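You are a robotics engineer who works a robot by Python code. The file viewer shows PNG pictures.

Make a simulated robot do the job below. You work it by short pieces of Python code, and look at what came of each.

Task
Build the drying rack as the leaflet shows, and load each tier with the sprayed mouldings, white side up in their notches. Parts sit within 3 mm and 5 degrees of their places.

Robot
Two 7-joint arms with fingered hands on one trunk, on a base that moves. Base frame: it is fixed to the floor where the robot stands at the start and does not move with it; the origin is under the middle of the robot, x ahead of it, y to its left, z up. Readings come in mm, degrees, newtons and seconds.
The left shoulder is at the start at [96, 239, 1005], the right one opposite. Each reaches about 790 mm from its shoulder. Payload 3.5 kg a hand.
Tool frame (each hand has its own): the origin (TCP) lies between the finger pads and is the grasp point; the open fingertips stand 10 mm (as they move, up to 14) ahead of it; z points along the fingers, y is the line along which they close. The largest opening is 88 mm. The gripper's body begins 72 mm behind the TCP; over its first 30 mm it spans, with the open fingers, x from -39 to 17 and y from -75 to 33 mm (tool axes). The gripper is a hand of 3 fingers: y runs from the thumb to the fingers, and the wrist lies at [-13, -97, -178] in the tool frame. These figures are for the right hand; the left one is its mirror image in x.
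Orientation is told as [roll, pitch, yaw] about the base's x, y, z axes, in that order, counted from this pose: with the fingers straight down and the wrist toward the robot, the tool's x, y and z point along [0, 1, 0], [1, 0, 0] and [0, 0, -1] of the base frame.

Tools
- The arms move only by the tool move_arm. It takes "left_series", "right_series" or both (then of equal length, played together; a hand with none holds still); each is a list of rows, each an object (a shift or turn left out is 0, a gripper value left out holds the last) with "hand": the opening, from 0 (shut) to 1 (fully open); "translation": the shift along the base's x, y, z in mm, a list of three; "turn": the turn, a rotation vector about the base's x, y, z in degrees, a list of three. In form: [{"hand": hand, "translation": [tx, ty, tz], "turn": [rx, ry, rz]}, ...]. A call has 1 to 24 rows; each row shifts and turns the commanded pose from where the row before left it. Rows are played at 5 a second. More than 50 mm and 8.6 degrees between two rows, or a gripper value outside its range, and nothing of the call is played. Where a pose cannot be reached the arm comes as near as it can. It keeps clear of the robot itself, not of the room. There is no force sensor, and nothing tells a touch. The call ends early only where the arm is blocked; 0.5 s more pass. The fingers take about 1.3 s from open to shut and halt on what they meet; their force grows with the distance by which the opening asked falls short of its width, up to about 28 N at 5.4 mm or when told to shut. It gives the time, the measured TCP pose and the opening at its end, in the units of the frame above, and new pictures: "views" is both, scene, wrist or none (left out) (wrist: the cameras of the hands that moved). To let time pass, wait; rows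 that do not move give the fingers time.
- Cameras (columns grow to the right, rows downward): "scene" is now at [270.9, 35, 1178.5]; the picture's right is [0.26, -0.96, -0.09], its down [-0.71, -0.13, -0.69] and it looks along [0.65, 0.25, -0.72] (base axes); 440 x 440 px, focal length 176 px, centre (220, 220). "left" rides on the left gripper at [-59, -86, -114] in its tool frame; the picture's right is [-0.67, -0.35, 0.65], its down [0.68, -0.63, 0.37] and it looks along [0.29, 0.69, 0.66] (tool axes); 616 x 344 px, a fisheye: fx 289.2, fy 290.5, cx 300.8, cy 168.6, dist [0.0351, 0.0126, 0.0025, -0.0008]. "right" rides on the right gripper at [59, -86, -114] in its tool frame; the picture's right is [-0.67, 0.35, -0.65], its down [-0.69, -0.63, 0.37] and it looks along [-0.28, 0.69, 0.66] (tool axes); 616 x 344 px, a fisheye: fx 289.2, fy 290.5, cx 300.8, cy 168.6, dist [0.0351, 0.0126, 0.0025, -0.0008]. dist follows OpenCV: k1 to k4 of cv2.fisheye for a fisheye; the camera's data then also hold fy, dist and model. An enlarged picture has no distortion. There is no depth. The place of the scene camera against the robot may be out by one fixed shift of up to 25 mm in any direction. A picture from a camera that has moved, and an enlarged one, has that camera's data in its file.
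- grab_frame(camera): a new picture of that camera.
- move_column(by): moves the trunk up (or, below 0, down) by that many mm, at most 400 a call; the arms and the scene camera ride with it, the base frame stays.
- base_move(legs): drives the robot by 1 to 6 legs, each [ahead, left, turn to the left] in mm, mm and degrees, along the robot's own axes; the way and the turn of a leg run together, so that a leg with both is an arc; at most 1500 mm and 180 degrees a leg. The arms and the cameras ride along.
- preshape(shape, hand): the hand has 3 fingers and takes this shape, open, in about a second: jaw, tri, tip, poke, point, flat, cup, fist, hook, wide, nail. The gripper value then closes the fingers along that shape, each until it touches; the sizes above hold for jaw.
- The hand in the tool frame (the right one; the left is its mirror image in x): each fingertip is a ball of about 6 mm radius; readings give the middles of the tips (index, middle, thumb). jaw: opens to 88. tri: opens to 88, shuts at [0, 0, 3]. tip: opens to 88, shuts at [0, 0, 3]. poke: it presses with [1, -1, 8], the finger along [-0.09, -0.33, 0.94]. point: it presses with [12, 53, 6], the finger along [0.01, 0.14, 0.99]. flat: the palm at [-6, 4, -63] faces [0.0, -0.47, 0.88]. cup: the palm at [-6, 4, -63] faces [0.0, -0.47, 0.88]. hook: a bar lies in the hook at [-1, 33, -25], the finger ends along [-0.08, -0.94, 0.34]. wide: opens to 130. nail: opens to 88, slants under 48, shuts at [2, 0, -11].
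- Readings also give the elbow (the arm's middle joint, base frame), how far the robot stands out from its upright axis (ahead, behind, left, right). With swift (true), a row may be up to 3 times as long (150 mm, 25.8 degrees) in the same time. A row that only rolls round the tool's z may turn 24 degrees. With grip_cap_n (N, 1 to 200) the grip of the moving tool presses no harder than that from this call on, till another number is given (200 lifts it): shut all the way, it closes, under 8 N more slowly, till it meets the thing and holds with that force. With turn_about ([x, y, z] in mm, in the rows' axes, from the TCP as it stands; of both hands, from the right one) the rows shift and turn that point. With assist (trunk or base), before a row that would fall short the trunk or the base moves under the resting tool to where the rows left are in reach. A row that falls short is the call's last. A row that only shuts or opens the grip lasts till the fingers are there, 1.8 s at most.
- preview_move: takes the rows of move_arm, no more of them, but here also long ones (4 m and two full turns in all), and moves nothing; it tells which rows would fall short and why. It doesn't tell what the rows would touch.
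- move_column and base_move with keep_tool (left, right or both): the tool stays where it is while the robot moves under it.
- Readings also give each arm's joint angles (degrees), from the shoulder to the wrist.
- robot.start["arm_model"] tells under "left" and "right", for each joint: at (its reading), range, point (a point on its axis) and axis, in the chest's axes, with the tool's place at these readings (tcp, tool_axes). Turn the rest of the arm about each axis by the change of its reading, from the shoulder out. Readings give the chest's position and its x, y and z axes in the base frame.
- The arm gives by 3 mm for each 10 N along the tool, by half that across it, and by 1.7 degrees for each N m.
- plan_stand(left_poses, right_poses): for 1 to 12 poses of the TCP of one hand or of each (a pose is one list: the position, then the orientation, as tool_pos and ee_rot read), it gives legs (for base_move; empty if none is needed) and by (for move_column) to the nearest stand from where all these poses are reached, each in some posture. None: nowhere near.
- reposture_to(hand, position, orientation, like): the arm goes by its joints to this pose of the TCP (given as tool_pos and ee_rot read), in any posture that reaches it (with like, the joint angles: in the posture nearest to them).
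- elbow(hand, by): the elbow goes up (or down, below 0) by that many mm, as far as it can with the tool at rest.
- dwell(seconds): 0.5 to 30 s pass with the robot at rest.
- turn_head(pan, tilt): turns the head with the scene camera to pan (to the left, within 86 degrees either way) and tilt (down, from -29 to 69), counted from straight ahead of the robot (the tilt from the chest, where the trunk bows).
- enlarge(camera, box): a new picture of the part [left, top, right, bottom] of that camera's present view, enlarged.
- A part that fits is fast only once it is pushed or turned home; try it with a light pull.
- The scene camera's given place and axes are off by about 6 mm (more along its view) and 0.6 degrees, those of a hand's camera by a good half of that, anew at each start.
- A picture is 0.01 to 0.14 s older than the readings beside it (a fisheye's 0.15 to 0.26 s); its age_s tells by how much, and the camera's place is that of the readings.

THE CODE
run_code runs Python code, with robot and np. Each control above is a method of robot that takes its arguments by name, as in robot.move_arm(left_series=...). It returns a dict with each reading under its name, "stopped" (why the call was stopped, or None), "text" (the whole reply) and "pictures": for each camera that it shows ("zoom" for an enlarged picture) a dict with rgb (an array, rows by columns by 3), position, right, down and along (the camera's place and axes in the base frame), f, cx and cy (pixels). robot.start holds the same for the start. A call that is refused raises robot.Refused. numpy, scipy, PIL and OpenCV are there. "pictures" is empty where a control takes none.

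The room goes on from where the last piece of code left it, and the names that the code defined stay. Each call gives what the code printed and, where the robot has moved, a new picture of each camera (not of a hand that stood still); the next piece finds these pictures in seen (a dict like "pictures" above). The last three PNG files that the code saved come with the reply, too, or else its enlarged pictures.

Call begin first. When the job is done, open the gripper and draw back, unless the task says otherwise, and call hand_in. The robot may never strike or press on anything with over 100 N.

Request:
begin()

```text
The code runs in /workdir/runs/start0.
time_s: 0.0
left_tool_pos: [345.9, 441.9, 1088.1]
left_ee_rot: [0.0, 0.0, -0.1]
left_gripper_width: 87.6
left_shape: jaw
left_fingertips: [[-4.6, 49.5, 2.2], [8.8, 49.6, 3.2], [0.3, -49.7, 0.9]]
left_joint angles: [-35.9, 89.6, 106.2, 113.4, 149.8, -125.2, 66.7]
left_elbow: [66.2, 534.0, 1059.1]
right_tool_pos: [405.3, 14.6, 1107.3]
right_ee_rot: [-0.1, 0.2, 0.0]
right_gripper_width: 87.7
right_shape: jaw
right_fingertips: [[4.6, 48.6, 2.3], [-9.0, 50.4, 2.8], [-0.2, -50.0, 1.5]]
right_joint angles: [155.7, 49.2, -77.1, 108.6, -114.2, 116.1, -125.1]
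right_elbow: [314.9, -285.9, 1255.9]
trunk travel left (down, up): [-100.0, 355.0]
robot x, y, heading: [-1.0, -0.4, 0.1]
stands out: [469.0, 241.0, 605.0, 336.0]
chest position: [71.4, 2.3, 1008.0]
chest axes: [[0.9452, -0.0005, -0.3265], [0.0, 1.0, -0.0016], [0.3265, 0.0015, 0.9452]]
head pan, tilt: [16.3, 28.0]
at 0 s; pictures: scene, right, left
```

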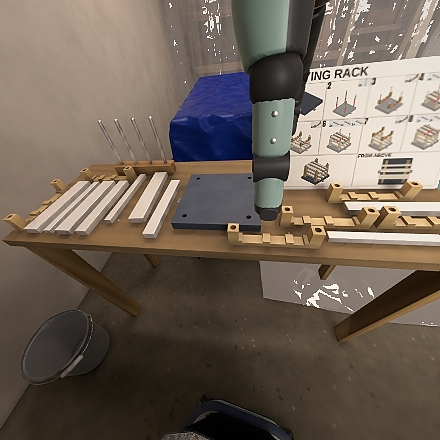

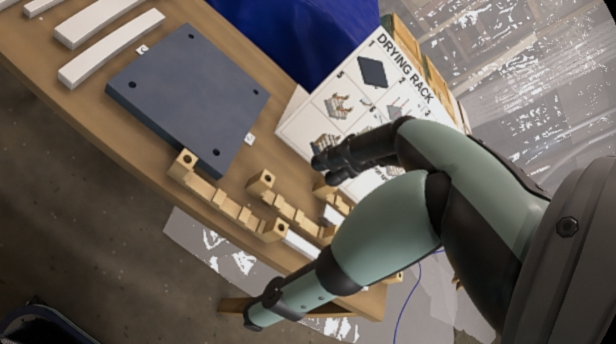

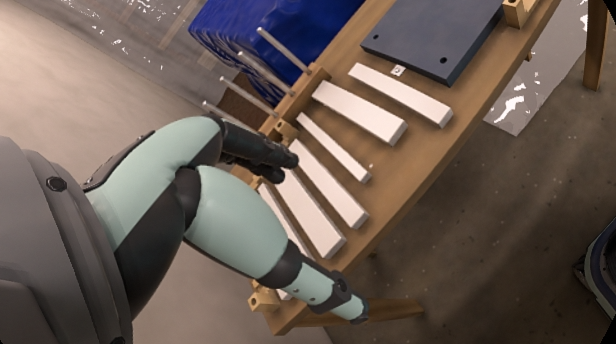

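```python
import json, time
s=robot.start
for k,v in s.items():
    if k not in('pictures','text'): print(k, v)
for k,p in s['pictures'].items():
    print(k,{a:b for a,b in p.items() if a!='rgb'})
r=robot.enlarge(camera='scene', box=[290,50,440,200])
print({a:b for a,b in r['pictures']['zoom'].items() if a!='rgb'}, r['pictures']['zoom']['rgb'].shape)
```

```text
stopped None
time_s 0.0
left_tool_pos [345.9, 441.9, 1088.1]
left_ee_rot [0.0, 0.0, -0.1]
left_gripper_width 87.6
left_shape jaw
left_fingertips [[-4.6, 49.5, 2.2], [8.8, 49.6, 3.2], [0.3, -49.7, 0.9]]
left_joint angles [-35.9, 89.6, 106.2, 113.4, 149.8, -125.2, 66.7]
left_elbow [66.2, 534.0, 1059.1]
right_tool_pos [405.3, 14.6, 1107.3]
right_ee_rot [-0.1, 0.2, 0.0]
right_gripper_width 87.7
right_shape jaw
right_fingertips [[4.6, 48.6, 2.3], [-9.0, 50.4, 2.8], [-0.2, -50.0, 1.5]]
right_joint angles [155.7, 49.2, -77.1, 108.6, -114.2, 116.1, -125.1]
right_elbow [314.9, -285.9, 1255.9]
trunk travel left (down, up) [-100.0, 355.0]
robot x, y, heading [-1.0, -0.4, 0.1]
stands out [469.0, 241.0, 605.0, 336.0]
chest position [71.4, 2.3, 1008.0]
chest axes [[0.9452, -0.0005, -0.3265], [0.0, 1.0, -0.0016], [0.3265, 0.0015, 0.9452]]
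head pan, tilt [16.3, 28.0]
arm_model {'left': {'at': [-35.9, 89.57, 106.21, 113.41, 149.8, -125.21, 66.71], 'range': [[-66.0, 170.0], [-23.0, 147.0], [-147.0, 147.0], [2.0, 144.0], [-164.0, 164.0], [-164.0, 164.0], [-172.0, 172.0]], 'point': [[36.4, 171.4, 0.7], [24.7, 237.7, 4.3], [8.6, 326.5, 8.7], [-20.1, 533.9, 46.4], [11.0, 525.1, 136.7], [79.7, 450.8, 302.7], [125.4, 450.8, 272.1]], 'axis': [[0.0014, -0.9549, -0.2969], [0.8117, 0.1746, -0.5574], [0.1782, -0.9828, -0.0483], [0.9347, 0.1844, -0.3038], [-0.353, 0.3823, -0.854], [-0.8581, -0.3412, -0.3837], [-0.8311, -0.0014, 0.5562]], 'slides': [False, False, False, False, False, False, False], 'tcp': [229.6, 438.4, 166.6], 'tool_axes': [[0.0001, 1.0, 0.0027], [0.9443, -0.001, 0.329], [0.329, 0.0025, -0.9443]]}, 'right': {'at': [155.71, 49.17, -77.11, 108.57, -114.16, 116.12, -125.09], 'range': [[-66.0, 170.0], [-23.0, 147.0], [-147.0, 147.0], [2.0, 144.0], [-164.0, 164.0], [-164.0, 164.0], [-172.0, 172.0]], 'point': [[36.6, -174.6, 0.2], [44.7, -230.8, 36.5], [76.0, -256.0, 117.4], [149.2, -287.1, 314.7], [149.3, -194.9, 341.4], [129.3, -1.6, 340.2], [174.9, -1.5, 309.5]], 'axis': [[-0.0004, -0.9558, 0.2941], [0.9128, -0.1205, -0.3902], [0.3462, -0.2786, 0.8958], [-0.9381, -0.0951, 0.333], [-0.1031, 0.9947, -0.0063], [0.0197, 0.4995, -0.8661], [0.8303, 0.0021, -0.5574]], 'slides': [False, False, False, False, False, False, False], 'tcp': [279.1, 11.6, 203.9], 'tool_axes': [[-0.0013, 1.0, 0.0019], [0.9448, 0.0005, 0.3277], [0.3277, 0.0023, -0.9448]]}}
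scene {'position': array([ 270.9,   35. , 1178.5]), 'right': array([ 0.2646, -0.9602, -0.0899]), 'down': array([-0.7142, -0.1325, -0.6873]), 'along': array([ 0.648 ,  0.2461, -0.7208]), 'f': 175.7, 'cx': 220.0, 'cy': 220.0, 'age_s': 0.136}
right {'position': array([ 319.5,   72.2, 1221.9]), 'right': array([ 0.3485, -0.6702,  0.6553]), 'down': array([-0.6319, -0.6844, -0.3639]), 'along': array([ 0.6923, -0.2873, -0.6619]), 'f': 289.2, 'cx': 300.8, 'cy': 168.6, 'fy': 290.5, 'dist': array([ 0.0351,  0.0126,  0.0025, -0.0008]), 'model': 'fisheye', 'age_s': 0.175}
left {'position': array([ 261. ,  383.2, 1199.2]), 'right': array([-0.3483, -0.6709, -0.6546]), 'down': array([-0.6284,  0.6853, -0.368 ]), 'along': array([ 0.6956,  0.2832, -0.6603]), 'f': 289.2, 'cx': 300.8, 'cy': 168.6, 'fy': 290.5, 'dist': array([ 0.0351,  0.0126,  0.0025, -0.0008]), 'model': 'fisheye', 'age_s': 0.249}
{'position': array([ 270.9,   35. , 1178.5]), 'right': array([ 0.2646, -0.9602, -0.0899]), 'down': array([-0.7142, -0.1325, -0.6873]), 'along': array([ 0.648 ,  0.2461, -0.7208]), 'f': 515.4, 'cx': -205.3, 'cy': 498.7, 'age_s': 0.136} (440, 440, 3)
at 0 s; pictures: 002_zoom.png
```

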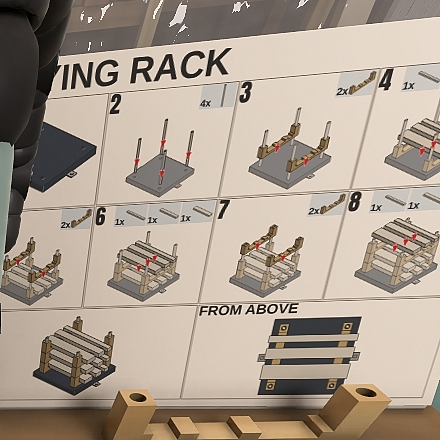

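```python
import numpy as np, cv2
from PIL import Image
from scipy.spatial.transform import Rotation as Rot
rows=[{"translation":[-12,-45,0]} for i in range(9)]
print(robot.preview_move(right_series=rows)['text'])
r=robot.move_arm(right_series=rows)
print(r['text'])
r=robot.turn_head(pan=-10,tilt=28)
print(r['text'])
```

```text
right hand would fall short: row 2, 3, 4, 5, 6, 7, 8, 9 (row 2: the arm would meet the robot's body; short by 44.0 mm and 0.0 degrees; another posture of the arm reaches the last pose; with assist the robot looks for a place from which the rows are in reach)
right fingertips at the last pose, as now bent (base frame): [[345.0, -386.0, 1107.0], [346.0, -400.0, 1106.0], [246.0, -391.0, 1109.0]]
time_s: 1.7
left_tool_pos: [345.5, 441.5, 1088.3]
left_ee_rot: [-0.1, 0.1, -0.1]
left_gripper_width: 87.6
left_shape: jaw
left_fingertips: [[-4.6, 49.5, 2.2], [8.8, 49.6, 3.2], [0.3, -49.7, 0.9]]
left_joint angles: [-36.0, 89.6, 106.3, 113.4, 149.9, -125.3, 66.8]
left_elbow: [66.2, 534.0, 1059.1]
right_tool_pos: [391.3, -29.0, 1109.0]
right_ee_rot: [-0.1, 0.3, 0.0]
right_gripper_width: 87.8
right_shape: jaw
right_fingertips: [[4.6, 48.6, 2.3], [-9.0, 50.4, 2.8], [-0.2, -50.0, 1.5]]
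right_joint angles: [155.8, 57.8, -75.8, 116.2, -112.3, 117.1, -126.3]
right_elbow: [303.2, -329.8, 1251.1]
right hand out of reach, approached as far as the arm can: row 2 (row 2: the arm would meet the robot's body; short by 47.0 mm and 0.0 degrees)
right joints allow a turn about the tool's z of: [80.0, -10.0]
trunk travel left (down, up): [-100.0, 355.0]
robot x, y, heading: [-1.0, -0.4, 0.1]
stands out: [455.0, 241.0, 604.0, 385.0]
chest position: [71.2, 2.0, 1008.0]
chest axes: [[0.9452, -0.0004, -0.3264], [0.0, 1.0, -0.0013], [0.3264, 0.0012, 0.9452]]
head pan, tilt: [16.3, 28.0]
time_s: 3.0
left_tool_pos: [346.1, 441.8, 1088.1]
left_ee_rot: [-0.1, 0.1, -0.1]
left_gripper_width: 87.6
left_shape: jaw
left_fingertips: [[-4.6, 49.5, 2.2], [8.8, 49.6, 3.2], [0.3, -49.7, 0.9]]
left_joint angles: [-35.9, 89.6, 106.1, 113.3, 149.8, -125.2, 66.7]
left_elbow: [66.2, 534.0, 1059.1]
right_tool_pos: [391.5, -28.8, 1109.0]
right_ee_rot: [-0.1, 0.3, 0.0]
right_gripper_width: 87.8
right_shape: jaw
right_fingertips: [[4.6, 48.6, 2.3], [-9.0, 50.4, 2.8], [-0.2, -50.0, 1.5]]
right_joint angles: [155.8, 57.8, -75.9, 116.2, -112.3, 117.1, -126.3]
right_elbow: [301.8, -329.0, 1255.1]
trunk travel left (down, up): [-100.0, 355.0]
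robot x, y, heading: [-1.0, -0.4, 0.1]
stands out: [456.0, 241.0, 604.0, 385.0]
chest position: [71.3, 2.1, 1008.0]
chest axes: [[0.9452, -0.0004, -0.3265], [0.0, 1.0, -0.0014], [0.3265, 0.0013, 0.9452]]
head pan, tilt: [-10.0, 28.0]
at 3 s; pictures: scene, right
```

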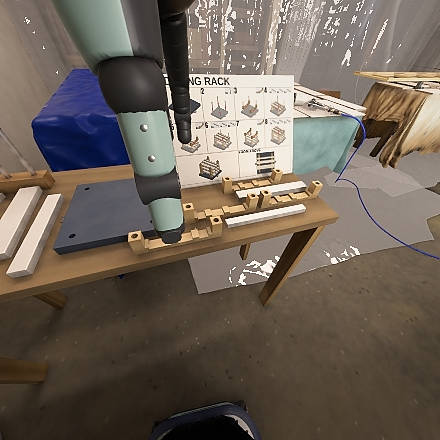

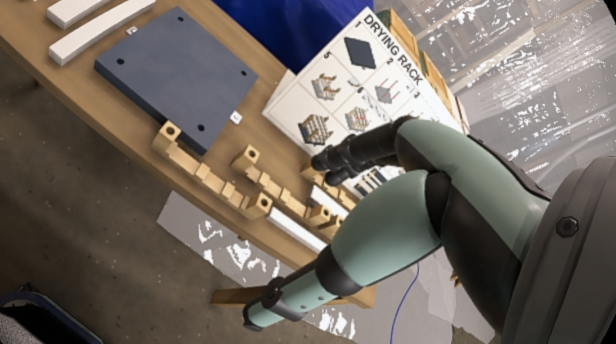

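```python
AM=robot.start['arm_model']
def fk_chest(side,q,full=False):
    m=AM[side]
    R=np.eye(3); t=np.zeros(3)
    pts=[];axs=[]
    for i in range(7):
        a=np.array(m['axis'][i]);a=a/np.linalg.norm(a);p=np.array(m['point'][i])
        pts.append(R@p+t); axs.append(R@a)
        Ri=Rot.from_rotvec(a*np.radians(q[i]-m['at'][i])).as_matrix()
        ti=p-Ri@p
        t=R@ti+t; R=R@Ri
    tcp=R@np.array(m['tcp'])+t
    Rt=R@np.array(m['tool_axes']).T
    if full: return tcp,Rt,np.array(pts),np.array(axs)
    return tcp,Rt
np.set_printoptions(precision=3,suppress=True,linewidth=160)
for side in('left','right'):
    tcp,Rt,pts,axs=fk_chest(side,np.zeros(7),True)
    print(side);print(tcp);print(Rt);print(np.c_[pts,axs])
```

```text
left
[   9.302  227.329 -786.608]
[[-0.001  0.801 -0.599]
 [ 1.     0.001  0.001]
 [ 0.002 -0.599 -0.801]]
[[  36.4    171.4      0.7      0.001   -0.955   -0.297]
 [  36.432  238.821    0.751    1.       0.001    0.003]
 [  36.698  238.978  -89.603   -0.003   -0.001    1.   ]
 [  66.275  239.327 -300.28     0.001   -1.      -0.001]
 [  37.679  239.424 -391.828   -0.003   -0.001    1.   ]
 [  38.27   239.768 -586.239   -0.001   -0.867    0.499]
 [  38.515  239.807 -641.237   -0.003   -0.001    1.   ]]
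right
[   9.574 -228.079 -787.276]
[[-0.001  0.801 -0.599]
 [ 1.     0.001  0.001]
 [ 0.002 -0.599 -0.801]]
[[  36.6   -174.6      0.2     -0.      -0.956    0.294]
 [  36.641 -241.992    0.115   -1.      -0.001   -0.003]
 [  36.891 -241.884  -90.215    0.003    0.002   -1.   ]
 [  66.457 -241.527 -300.877    0.001   -1.      -0.002]
 [  37.827 -241.431 -392.496    0.003    0.002   -1.   ]
 [  38.479 -241.111 -586.831    0.002   -0.865   -0.502]
 [  38.714 -241.071 -641.802    0.003    0.002   -1.   ]]
at 3 s; pictures: none, as the robot has not moved
```

```python
try:
    r=robot.reposture_to(hand='right',position=[346,-442,1100],orientation=[0,0,0],like=[-35.9, 89.6, 106.2, 113.4, 149.8, -125.2, 66.7])
    print(r['text'])
except robot.Refused as e: print('refused',e)
r=robot.turn_head(pan=-10,tilt=20)
r=robot.enlarge(camera='scene', box=[150,90,310,250])
```

```text
time_s: 9.6
left_tool_pos: [345.8, 440.4, 1087.8]
left_ee_rot: [0.0, 0.1, -0.1]
left_gripper_width: 87.6
left_shape: jaw
left_fingertips: [[-4.6, 49.5, 2.2], [8.8, 49.6, 3.2], [0.3, -49.7, 0.9]]
left_joint angles: [-36.3, 89.6, 106.3, 113.2, 149.6, -124.8, 66.3]
left_elbow: [67.8, 534.0, 1055.9]
right_tool_pos: [346.1, -441.9, 1099.5]
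right_ee_rot: [-0.1, 0.2, 0.0]
right_gripper_width: 87.8
right_shape: jaw
right_fingertips: [[4.6, 48.6, 2.3], [-9.0, 50.4, 2.8], [-0.2, -50.0, 1.5]]
right_joint angles: [-64.9, 85.6, 125.6, 111.9, 147.2, -109.6, 53.7]
right_elbow: [28.0, -521.8, 1101.4]
trunk travel left (down, up): [-100.0, 355.0]
robot x, y, heading: [-1.0, -0.4, 0.1]
stands out: [410.0, 242.0, 603.0, 590.0]
chest position: [70.6, -0.2, 1007.7]
chest axes: [[0.9453, 0.0, -0.3261], [0.0, 1.0, 0.0], [0.3261, 0.0, 0.9453]]
head pan, tilt: [-10.0, 28.0]
at 11 s; pictures: scene, right, 009_zoom.png
```

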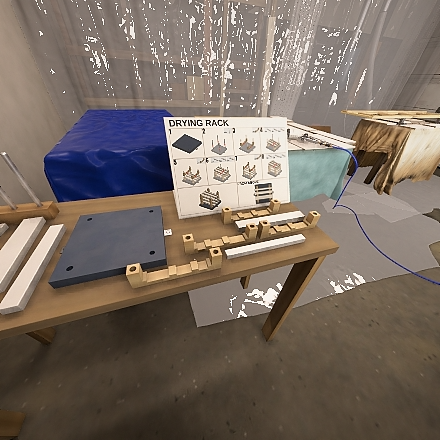

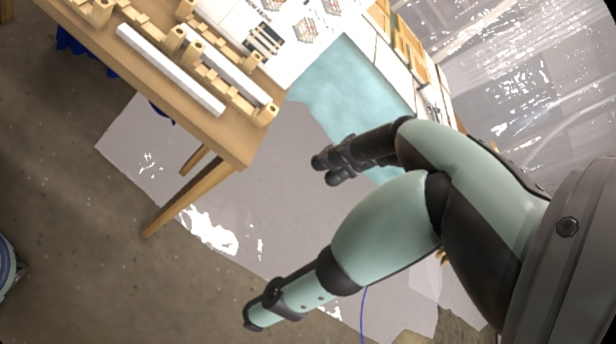

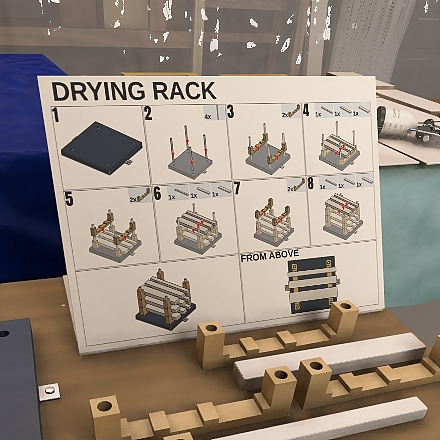

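```python
def zoom(cam,box):
    return robot.enlarge(camera=cam, box=[float(b) for b in box])['pictures']['zoom']
def save(img,name,scale=1):
    if scale!=1: img=cv2.resize(img,None,fx=scale,fy=scale,interpolation=cv2.INTER_CUBIC)
    Image.fromarray(np.ascontiguousarray(img).astype(np.uint8)).save(name)
a=zoom('scene',[162,120,232,190]);b=zoom('scene',[224,120,294,190]);c=zoom('scene',[185,170,285,220])
save(a['rgb'],'a.png',2);save(b['rgb'],'b.png',2);save(c['rgb'],'c.png',2)
print(a['f'],a['rgb'].shape,c['rgb'].shape)
```

```text
1104.3 (440, 440, 3) (440, 440, 3)
at 11 s; pictures: a.png, b.png, c.png
```

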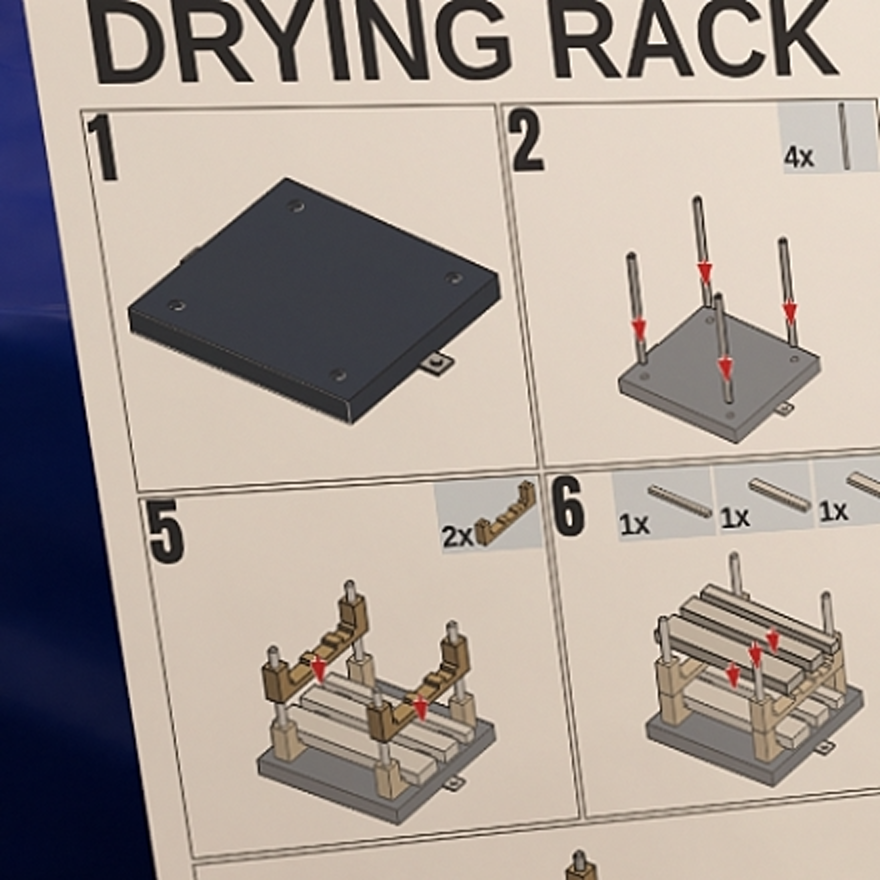

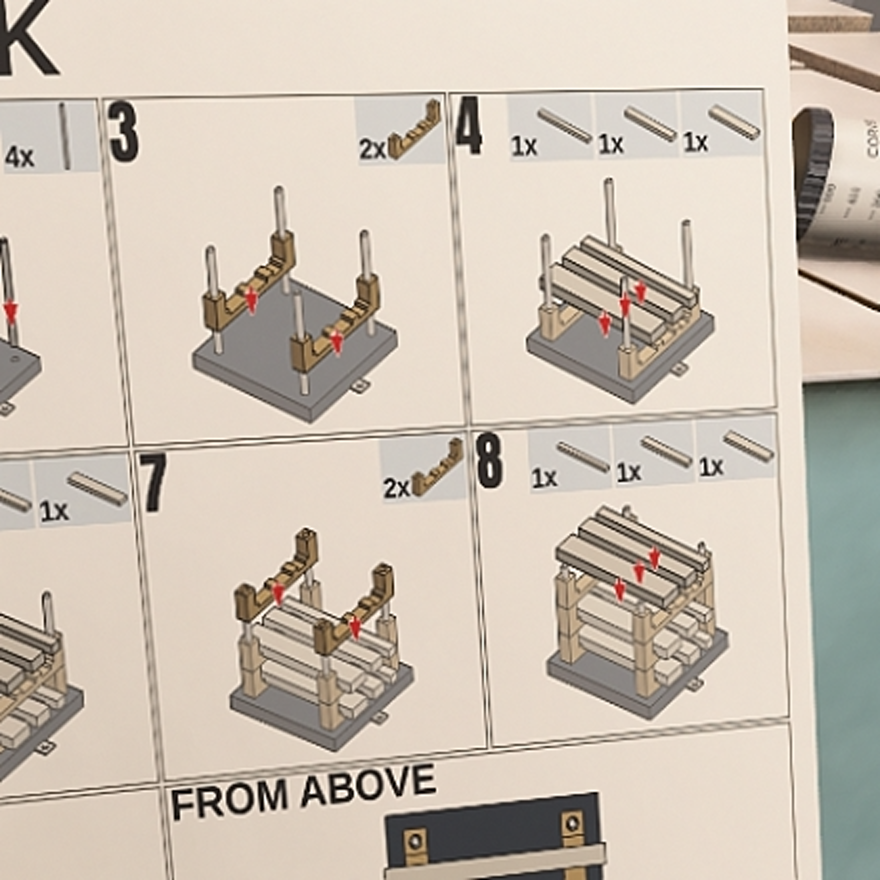

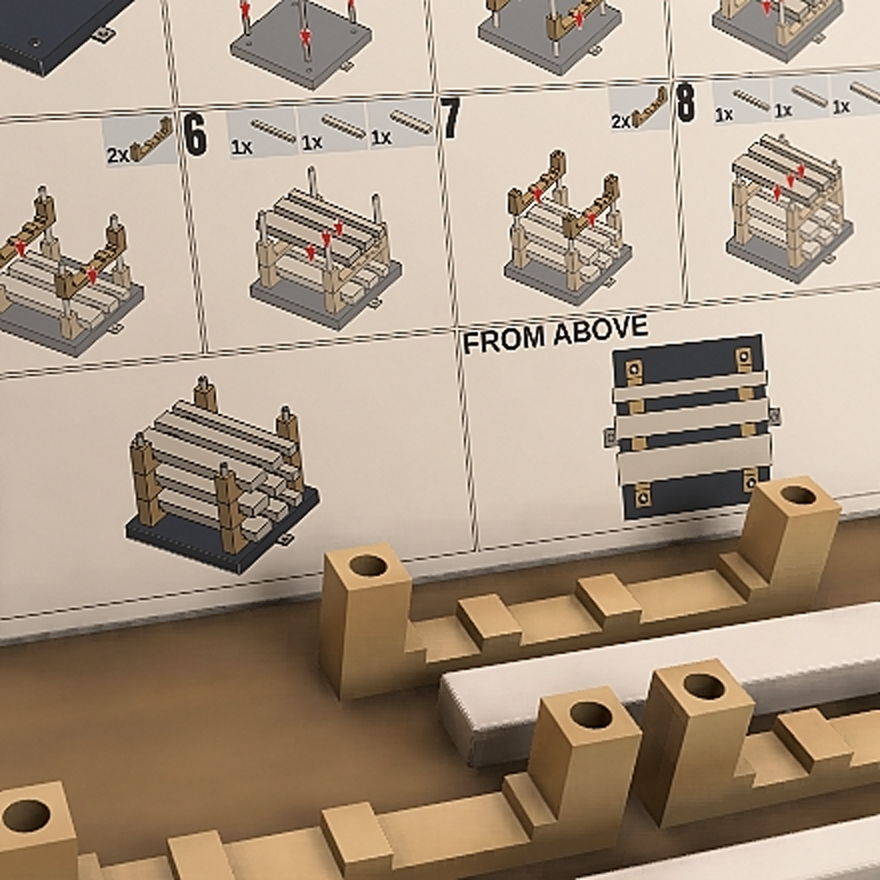

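```python
a=zoom('scene',[192,178,232,218]);b=zoom('scene',[245,176,285,216])
save(a['rgb'],'a.png',2);save(b['rgb'],'b.png',2)
r=robot.turn_head(pan=35,tilt=30)
c=zoom('scene',[70,60,330,320]); save(c['rgb'],'c.png',2)
```

```text
at 12 s; pictures: scene, a.png, b.png, c.png
```

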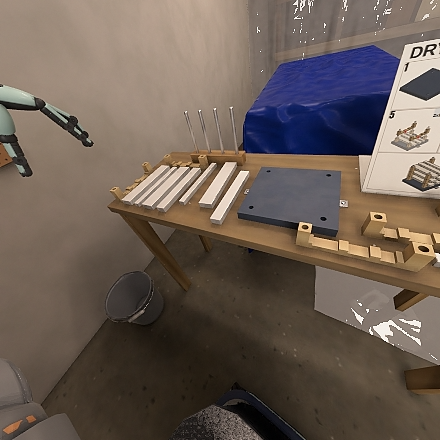

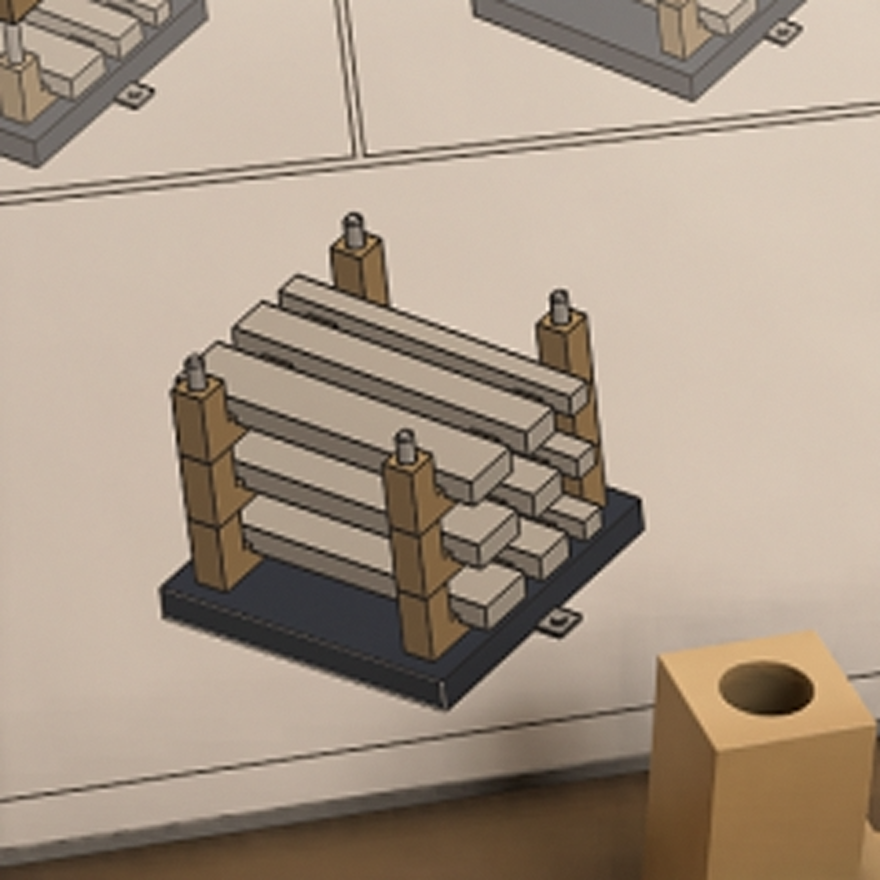

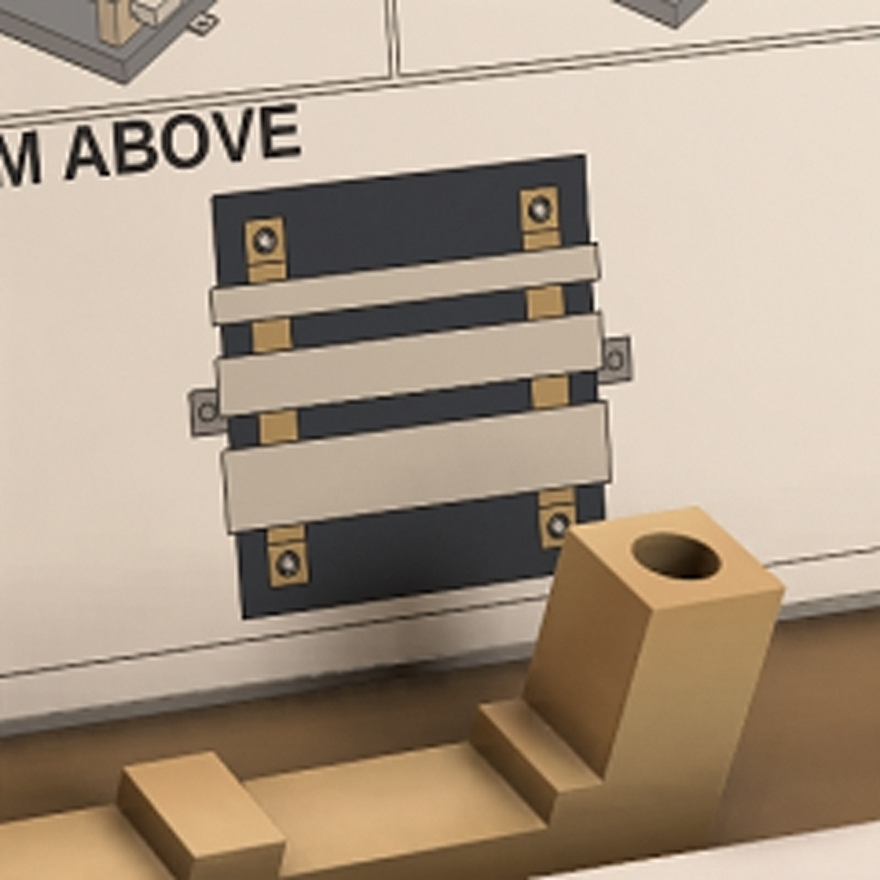

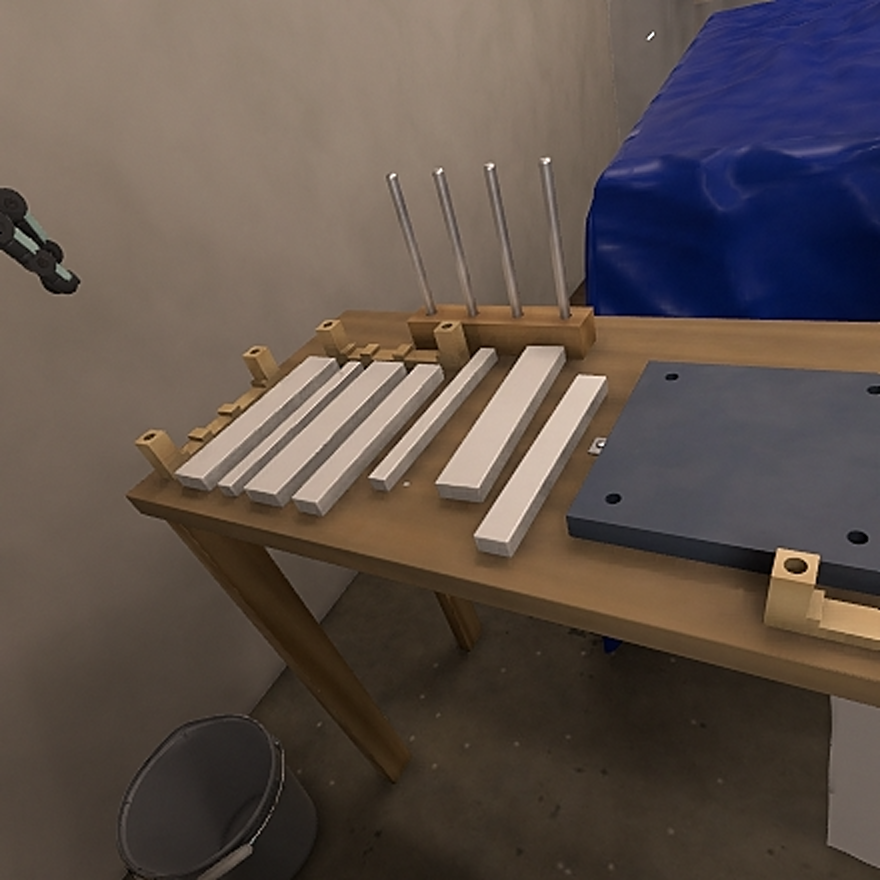

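```python
def ray(p,u,v):
    x=(u-p['cx'])/p['f']; y=(v-p['cy'])/p.get('fy',p['f'])
    if p.get('model')=='fisheye':
        rd=np.hypot(x,y); th=rd; k=p['dist']
        for _ in range(20):
            f=th*(1+k[0]*th**2+k[1]*th**4+k[2]*th**6+k[3]*th**8)-rd
            df=1+3*k[0]*th**2+5*k[1]*th**4+7*k[2]*th**6+9*k[3]*th**8
            th-=f/df
        s=np.sin(th)/rd if rd>1e-9 else 1
        d=np.array([x*s,y*s,np.cos(th)])
    else: d=np.array([x,y,1.])
    w=d[0]*np.array(p['right'])+d[1]*np.array(p['down'])+d[2]*np.array(p['along'])
    return np.array(p['position'],float),w/np.linalg.norm(w)
def proj(p,X):
    X=np.atleast_2d(np.array(X,float))-np.array(p['position'])
    c=X@np.array([p['right'],p['down'],p['along']]).T
    if p.get('model')=='fisheye':
        r=np.hypot(c[:,0],c[:,1]);th=np.arctan2(r,c[:,2]);k=p['dist']
        rd=th*(1+k[0]*th**2+k[1]*th**4+k[2]*th**6+k[3]*th**8)
        s=rd/np.maximum(r,1e-9); x=c[:,0]*s;y=c[:,1]*s
    else: x=c[:,0]/c[:,2];y=c[:,1]/c[:,2]
    return np.c_[p['cx']+p['f']*x,p['cy']+p.get('fy',p['f'])*y]
def onz(p,u,v,z):
    o,d=ray(p,u,v); return o+d*(z-o[2])/d[2]
def tri(obs):
    A=np.zeros((3,3));b=np.zeros(3);rs=[]
    for p,u,v in obs:
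        o,d=ray(p,u,v);M=np.eye(3)-np.outer(d,d);A+=M;b+=M@o;rs.append((o,M))
    X=np.linalg.solve(A,b)
    return X,[round(float(np.linalg.norm(M@(X-o))),2) for o,M in rs]
P0=robot.start['pictures']
print(tri([(P0['scene'],188,214),(P0['right'],132,84),(P0['left'],444,60)]))
print(tri([(P0['right'],132,84),(P0['left'],444,60)]))
print(tri([(P0['scene'],196,178),(P0['right'],165,36),(P0['left'],376,38)]))
print(tri([(P0['right'],165,36),(P0['left'],376,38)]))
for uv in [(132,84),(165,36),(247,91),(216,152)]: print(onz(P0['right'],*uv,860))
```

```text
(array([569.773, 229.05 , 851.896]), [8.98, 10.18, 2.78])
(array([581.319, 224.53 , 837.122]), [1.41, 1.41])
(array([695.003, 262.302, 872.53 ]), [9.47, 15.11, 7.08])
(array([691.857, 263.757, 869.15 ]), [10.79, 10.79])
[567.326 216.029 860.   ]
[686.282 261.722 860.   ]
[740.498  88.117 860.   ]
[589.179  52.665 860.   ]
at 12 s; pictures: none, as the robot has not moved
```

```python
LIB={}
def tiles(cam,boxes):
    return [zoom(cam,b) for b in boxes]
def plan(pics,z,x0,x1,y0,y1,res=1.0,grid=50):
    xs=np.arange(x1,x0,-res); ys=np.arange(y1,y0,-res)
    Y,X=np.meshgrid(ys,xs)
    P=np.c_[X.ravel(),Y.ravel(),np.full(X.size,z)]
    out=np.zeros(X.shape+(3,),np.uint8)
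    for p in pics:
        uv=proj(p,P).astype(np.float32)
        fr=((P-p['position'])@p['along']>0).reshape(X.shape)
        u=uv[:,0].reshape(X.shape);v=uv[:,1].reshape(X.shape)
        h,w=p['rgb'].shape[:2]
        m=fr&(u>=0.5)&(u<w-0.5)&(v>=0.5)&(v<h-0.5)
        im=cv2.remap(np.ascontiguousarray(p['rgb']),u-0.5,v-0.5,cv2.INTER_LINEAR)
        out[m]=im[m]
    if grid:
        for x in np.arange(np.ceil(x0/grid)*grid,x1,grid):
            r=int(round((x1-x)/res)); cv2.line(out,(0,r),(8,r),(0,255,0),1); cv2.putText(out,'%d'%x,(10,r+4),0,0.35,(0,255,0),1)
            for y in np.arange(np.ceil(y0/grid)*grid,y1,grid):
                c=int(round((y1-y)/res)); cv2.circle(out,(c,r),1,(0,255,0),-1)
        for y in np.arange(np.ceil(y0/grid)*grid,y1,grid):
            c=int(round((y1-y)/res)); cv2.putText(out,'%d'%y,(c-10,12),0,0.35,(0,255,0),1)
    return out
ps=[]
for pan in (50,15,-25):
    r=robot.turn_head(pan=pan,tilt=28)
    ps+= [r['pictures']['scene']]
zs=[]
for pan in (50,15,-25):
    r=robot.turn_head(pan=pan,tilt=28)
    zs+=tiles('scene',[[110,90,220,200],[220,90,330,200],[110,190,220,300],[220,190,330,300]])
save(plan(ps+zs,835,400,950,-450,900,1.0),'a.png')
```

```text
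at 21 s; pictures: scene, a.png
```

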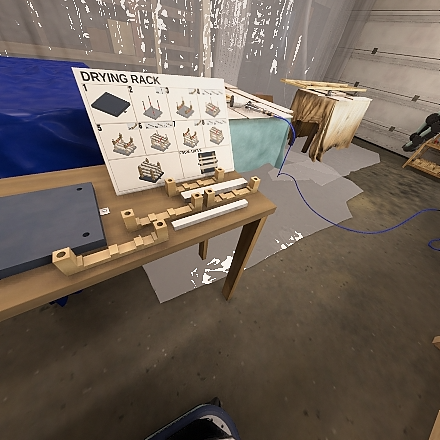

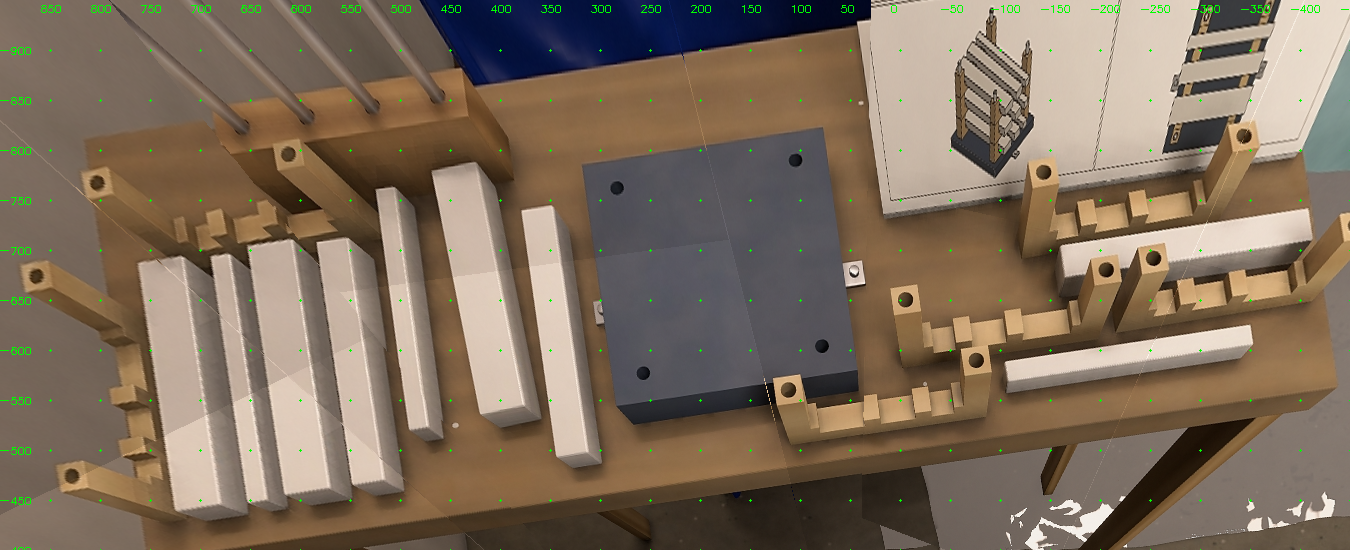

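```python
fl=[]
for pan,tilt in ((80,45),(40,60),(-30,60),(-80,45)):
    r=robot.turn_head(pan=pan,tilt=tilt); fl.append(r['pictures']['scene'])
save(np.vstack([np.hstack([fl[0]['rgb'],fl[1]['rgb']]),np.hstack([fl[2]['rgb'],fl[3]['rgb']])]),'a.png')
save(plan([fl[0],fl[3],fl[1],fl[2]],0,-700,1300,-1200,1600,2.5,grid=200),'b.png')
```

```text
at 28 s; pictures: scene, a.png, b.png
```

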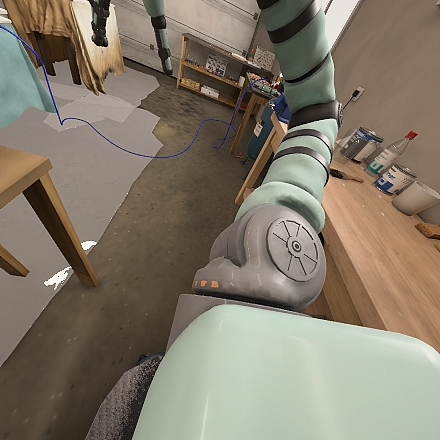

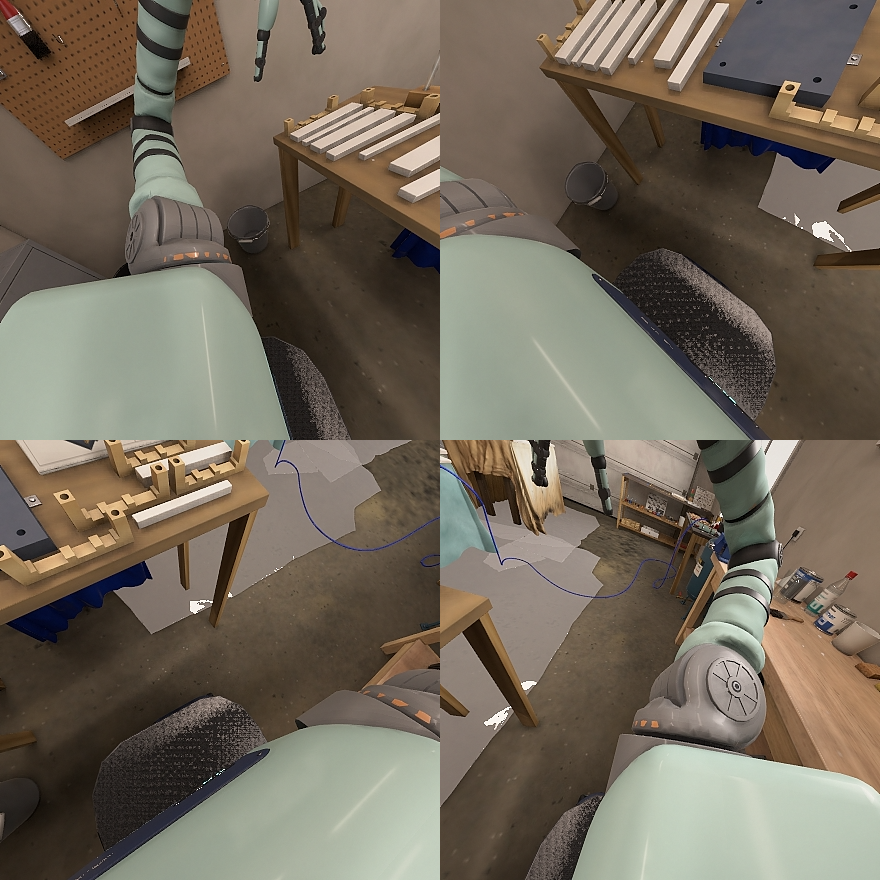

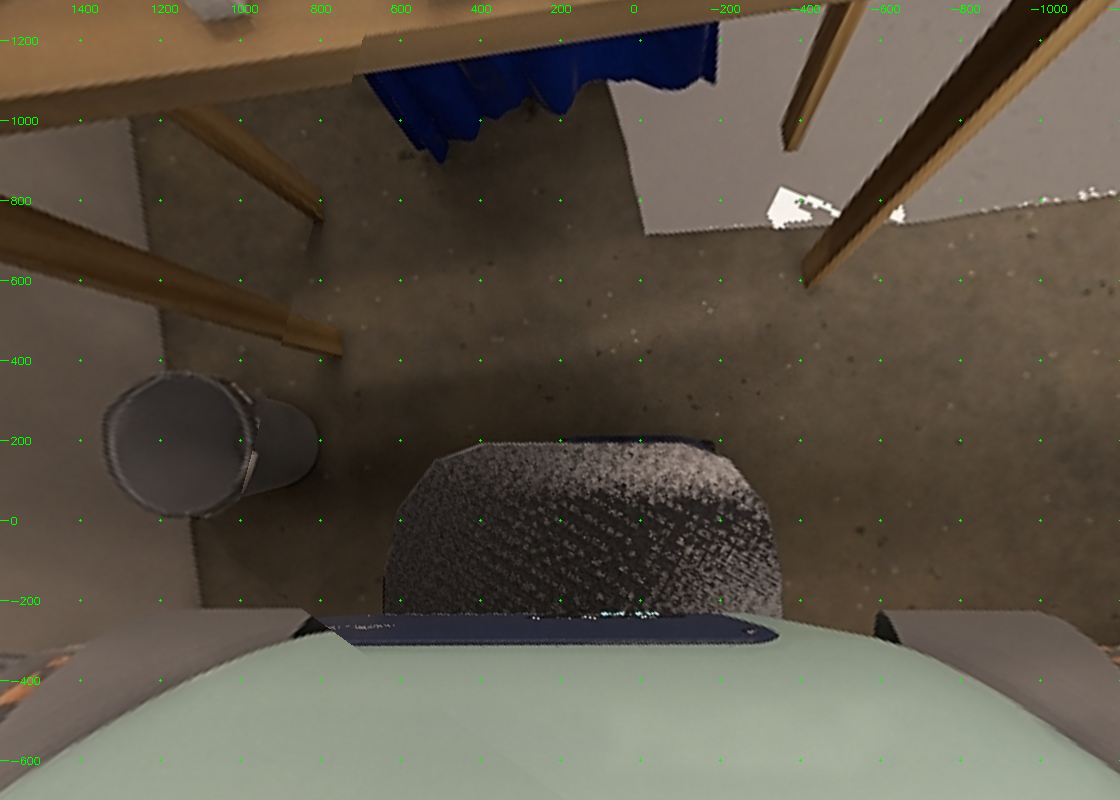

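```python
def brief(r,sides=('left','right')):
    s='t=%.1f stopped=%s base=%s chest=%s'%(r['time_s'],r['stopped'],r['robot x, y, heading'],r['chest position'])
    for h in sides:
        s+='\n %s pos=%s rot=%s w=%s q=%s elbow=%s'%(h,r[h+'_tool_pos'],r[h+'_ee_rot'],r[h+'_gripper_width'],r[h+'_joint angles'],r[h+'_elbow'])
    known=('time_s','left_','right_','trunk travel','robot x','stands out','chest ','head pan')
    for l in r['text'].split('\n'):
        if not l.startswith(known): s+='\n !! '+l
    print(s)
r=robot.move_column(by=120); brief(r); print(r['chest axes'], r['stands out'], r['trunk travel left (down, up)'])
r=robot.turn_head(pan=0,tilt=40)
r=robot.base_move(legs=[[130,75,8.3]]); brief(r); print(r['stands out'])
print({a:b for a,b in r['pictures']['scene'].items() if a!='rgb'})
```

```text
t=30.2 stopped=None base=[-1.0, -0.4, 0.1] chest=[14.7, 1.0, 1144.4]
 left pos=[346.7, 440.9, 1207.2] rot=[0.0, 0.0, -0.1] w=87.6 q=[-30.7, 95.8, 81.8, 110.5, 138.2, -113.4, 59.6] elbow=[39.2, 538.2, 1209.0]
 right pos=[346.6, -442.1, 1217.7] rot=[0.0, 0.3, 0.0] w=87.8 q=[-48.7, 97.3, 97.2, 108.1, 138.6, -109.4, 56.1] elbow=[31.2, -530.9, 1225.9]
[[0.9893, 0.0, -0.1462], [0.0, 1.0, 0.0], [0.1462, 0.0, 0.9893]] [411.0, 230.0, 602.0, 598.0] [-220.0, 235.0]
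t=34.1 stopped=None base=[122.8, 78.3, 8.2] chest=[141.3, 85.6, 1142.4]
 left pos=[402.7, 568.8, 1207.9] rot=[-0.1, 0.0, 8.4] w=87.6 q=[-30.7, 95.8, 82.1, 110.3, 138.6, -113.8, 59.7] elbow=[88.1, 620.4, 1206.5]
 right pos=[530.9, -304.0, 1219.9] rot=[0.0, 0.1, 8.3] w=87.8 q=[-48.7, 97.3, 97.5, 108.1, 138.8, -109.7, 56.3] elbow=[231.9, -437.6, 1226.2]
[410.0, 263.0, 602.0, 598.0]
{'position': array([ 295.1,  107.7, 1324.3]), 'right': array([ 0.145, -0.989,  0.   ]), 'down': array([-0.741, -0.109, -0.663]), 'along': array([ 0.656,  0.096, -0.749]), 'f': 175.7, 'cx': 220.0, 'cy': 220.0, 'age_s': 0.133}
at 34 s; pictures: scene, right, left
```

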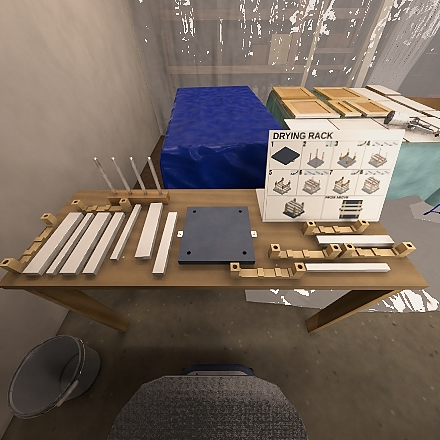

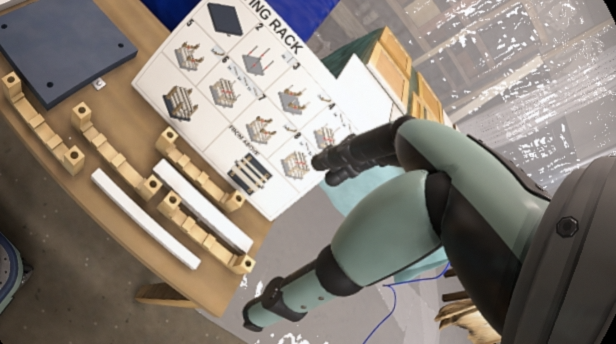

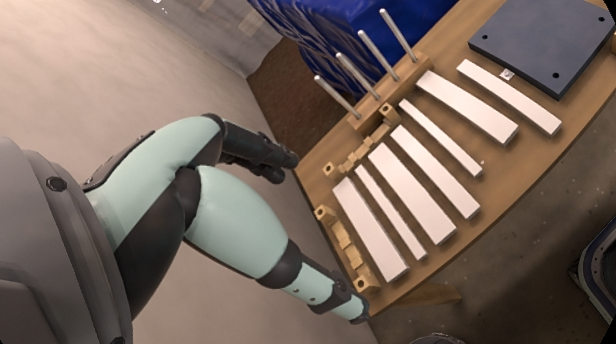

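```python
R0=np.array([[0,1,0],[1,0,0],[0,0,-1]],float).T
def rpy2R(rpy): return Rot.from_euler('xyz',rpy,degrees=True).as_matrix()@R0
def R2rpy(R): return Rot.from_matrix(R@R0.T).as_euler('xyz',degrees=True)
def rv(v): return Rot.from_rotvec(np.radians(np.array(v,float))).as_matrix()
def torv(R): return np.degrees(Rot.from_matrix(R).as_rotvec())
S={'r':r}
def upd(r):
    if 'left_tool_pos' in r: S['r']=r
    return r
def pose(h,r=None):
    r=r or S['r']; return np.array(r[h+'_tool_pos'],float),rpy2R(r[h+'_ee_rot'])
g=robot.grab_frame(camera='left'); print(g.keys()); print(g['text'])
e=robot.enlarge(camera='left',box=[300,20,460,140]); print(e.keys()); z=e['pictures']['zoom']; print({a:b for a,b in z.items() if a!='rgb'},z['rgb'].shape)
print({a:b for a,b in g['pictures']['left'].items() if a!='rgb'})
save(z['rgb'],'a.png',1.5)
z2=zoom('scene',[175,195,255,275]); save(z2['rgb'],'b.png',2)
z3=zoom('left',[530,60,580,95]); save(z3['rgb'],'c.png',1);print({a:b for a,b in z3.items() if a!='rgb'},z3['rgb'].shape)
```

```text
dict_keys(['stopped', 'text', 'taken', 'pictures'])
taken
dict_keys(['stopped', 'text', '3.20 times; it has an f, cx and cy of its own', 'pictures'])
{'position': array([ 327.6,  498.9, 1320.6]), 'right': array([-0.249, -0.713, -0.655]), 'down': array([-0.721,  0.588, -0.365]), 'along': array([ 0.646,  0.382, -0.661]), 'f': 926.6, 'cx': 2.7, 'cy': 638.4, 'age_s': 0.246} (616, 616, 3)
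{'position': array([ 327.6,  498.9, 1320.6]), 'right': array([-0.249, -0.713, -0.655]), 'down': array([-0.721,  0.588, -0.365]), 'along': array([ 0.646,  0.382, -0.661]), 'f': 289.2, 'cx': 300.8, 'cy': 168.6, 'fy': 290.5, 'dist': array([ 0.035,  0.013,  0.003, -0.001]), 'model': 'fisheye', 'age_s': 0.246}
{'position': array([ 327.6,  498.9, 1320.6]), 'right': array([-0.249, -0.713, -0.655]), 'down': array([-0.721,  0.588, -0.365]), 'along': array([ 0.646,  0.382, -0.661]), 'f': 1477.8, 'cx': -1474.5, 'cy': 948.3, 'age_s': 0.246} (616, 616, 3)
at 34 s; pictures: a.png, b.png, c.png
```

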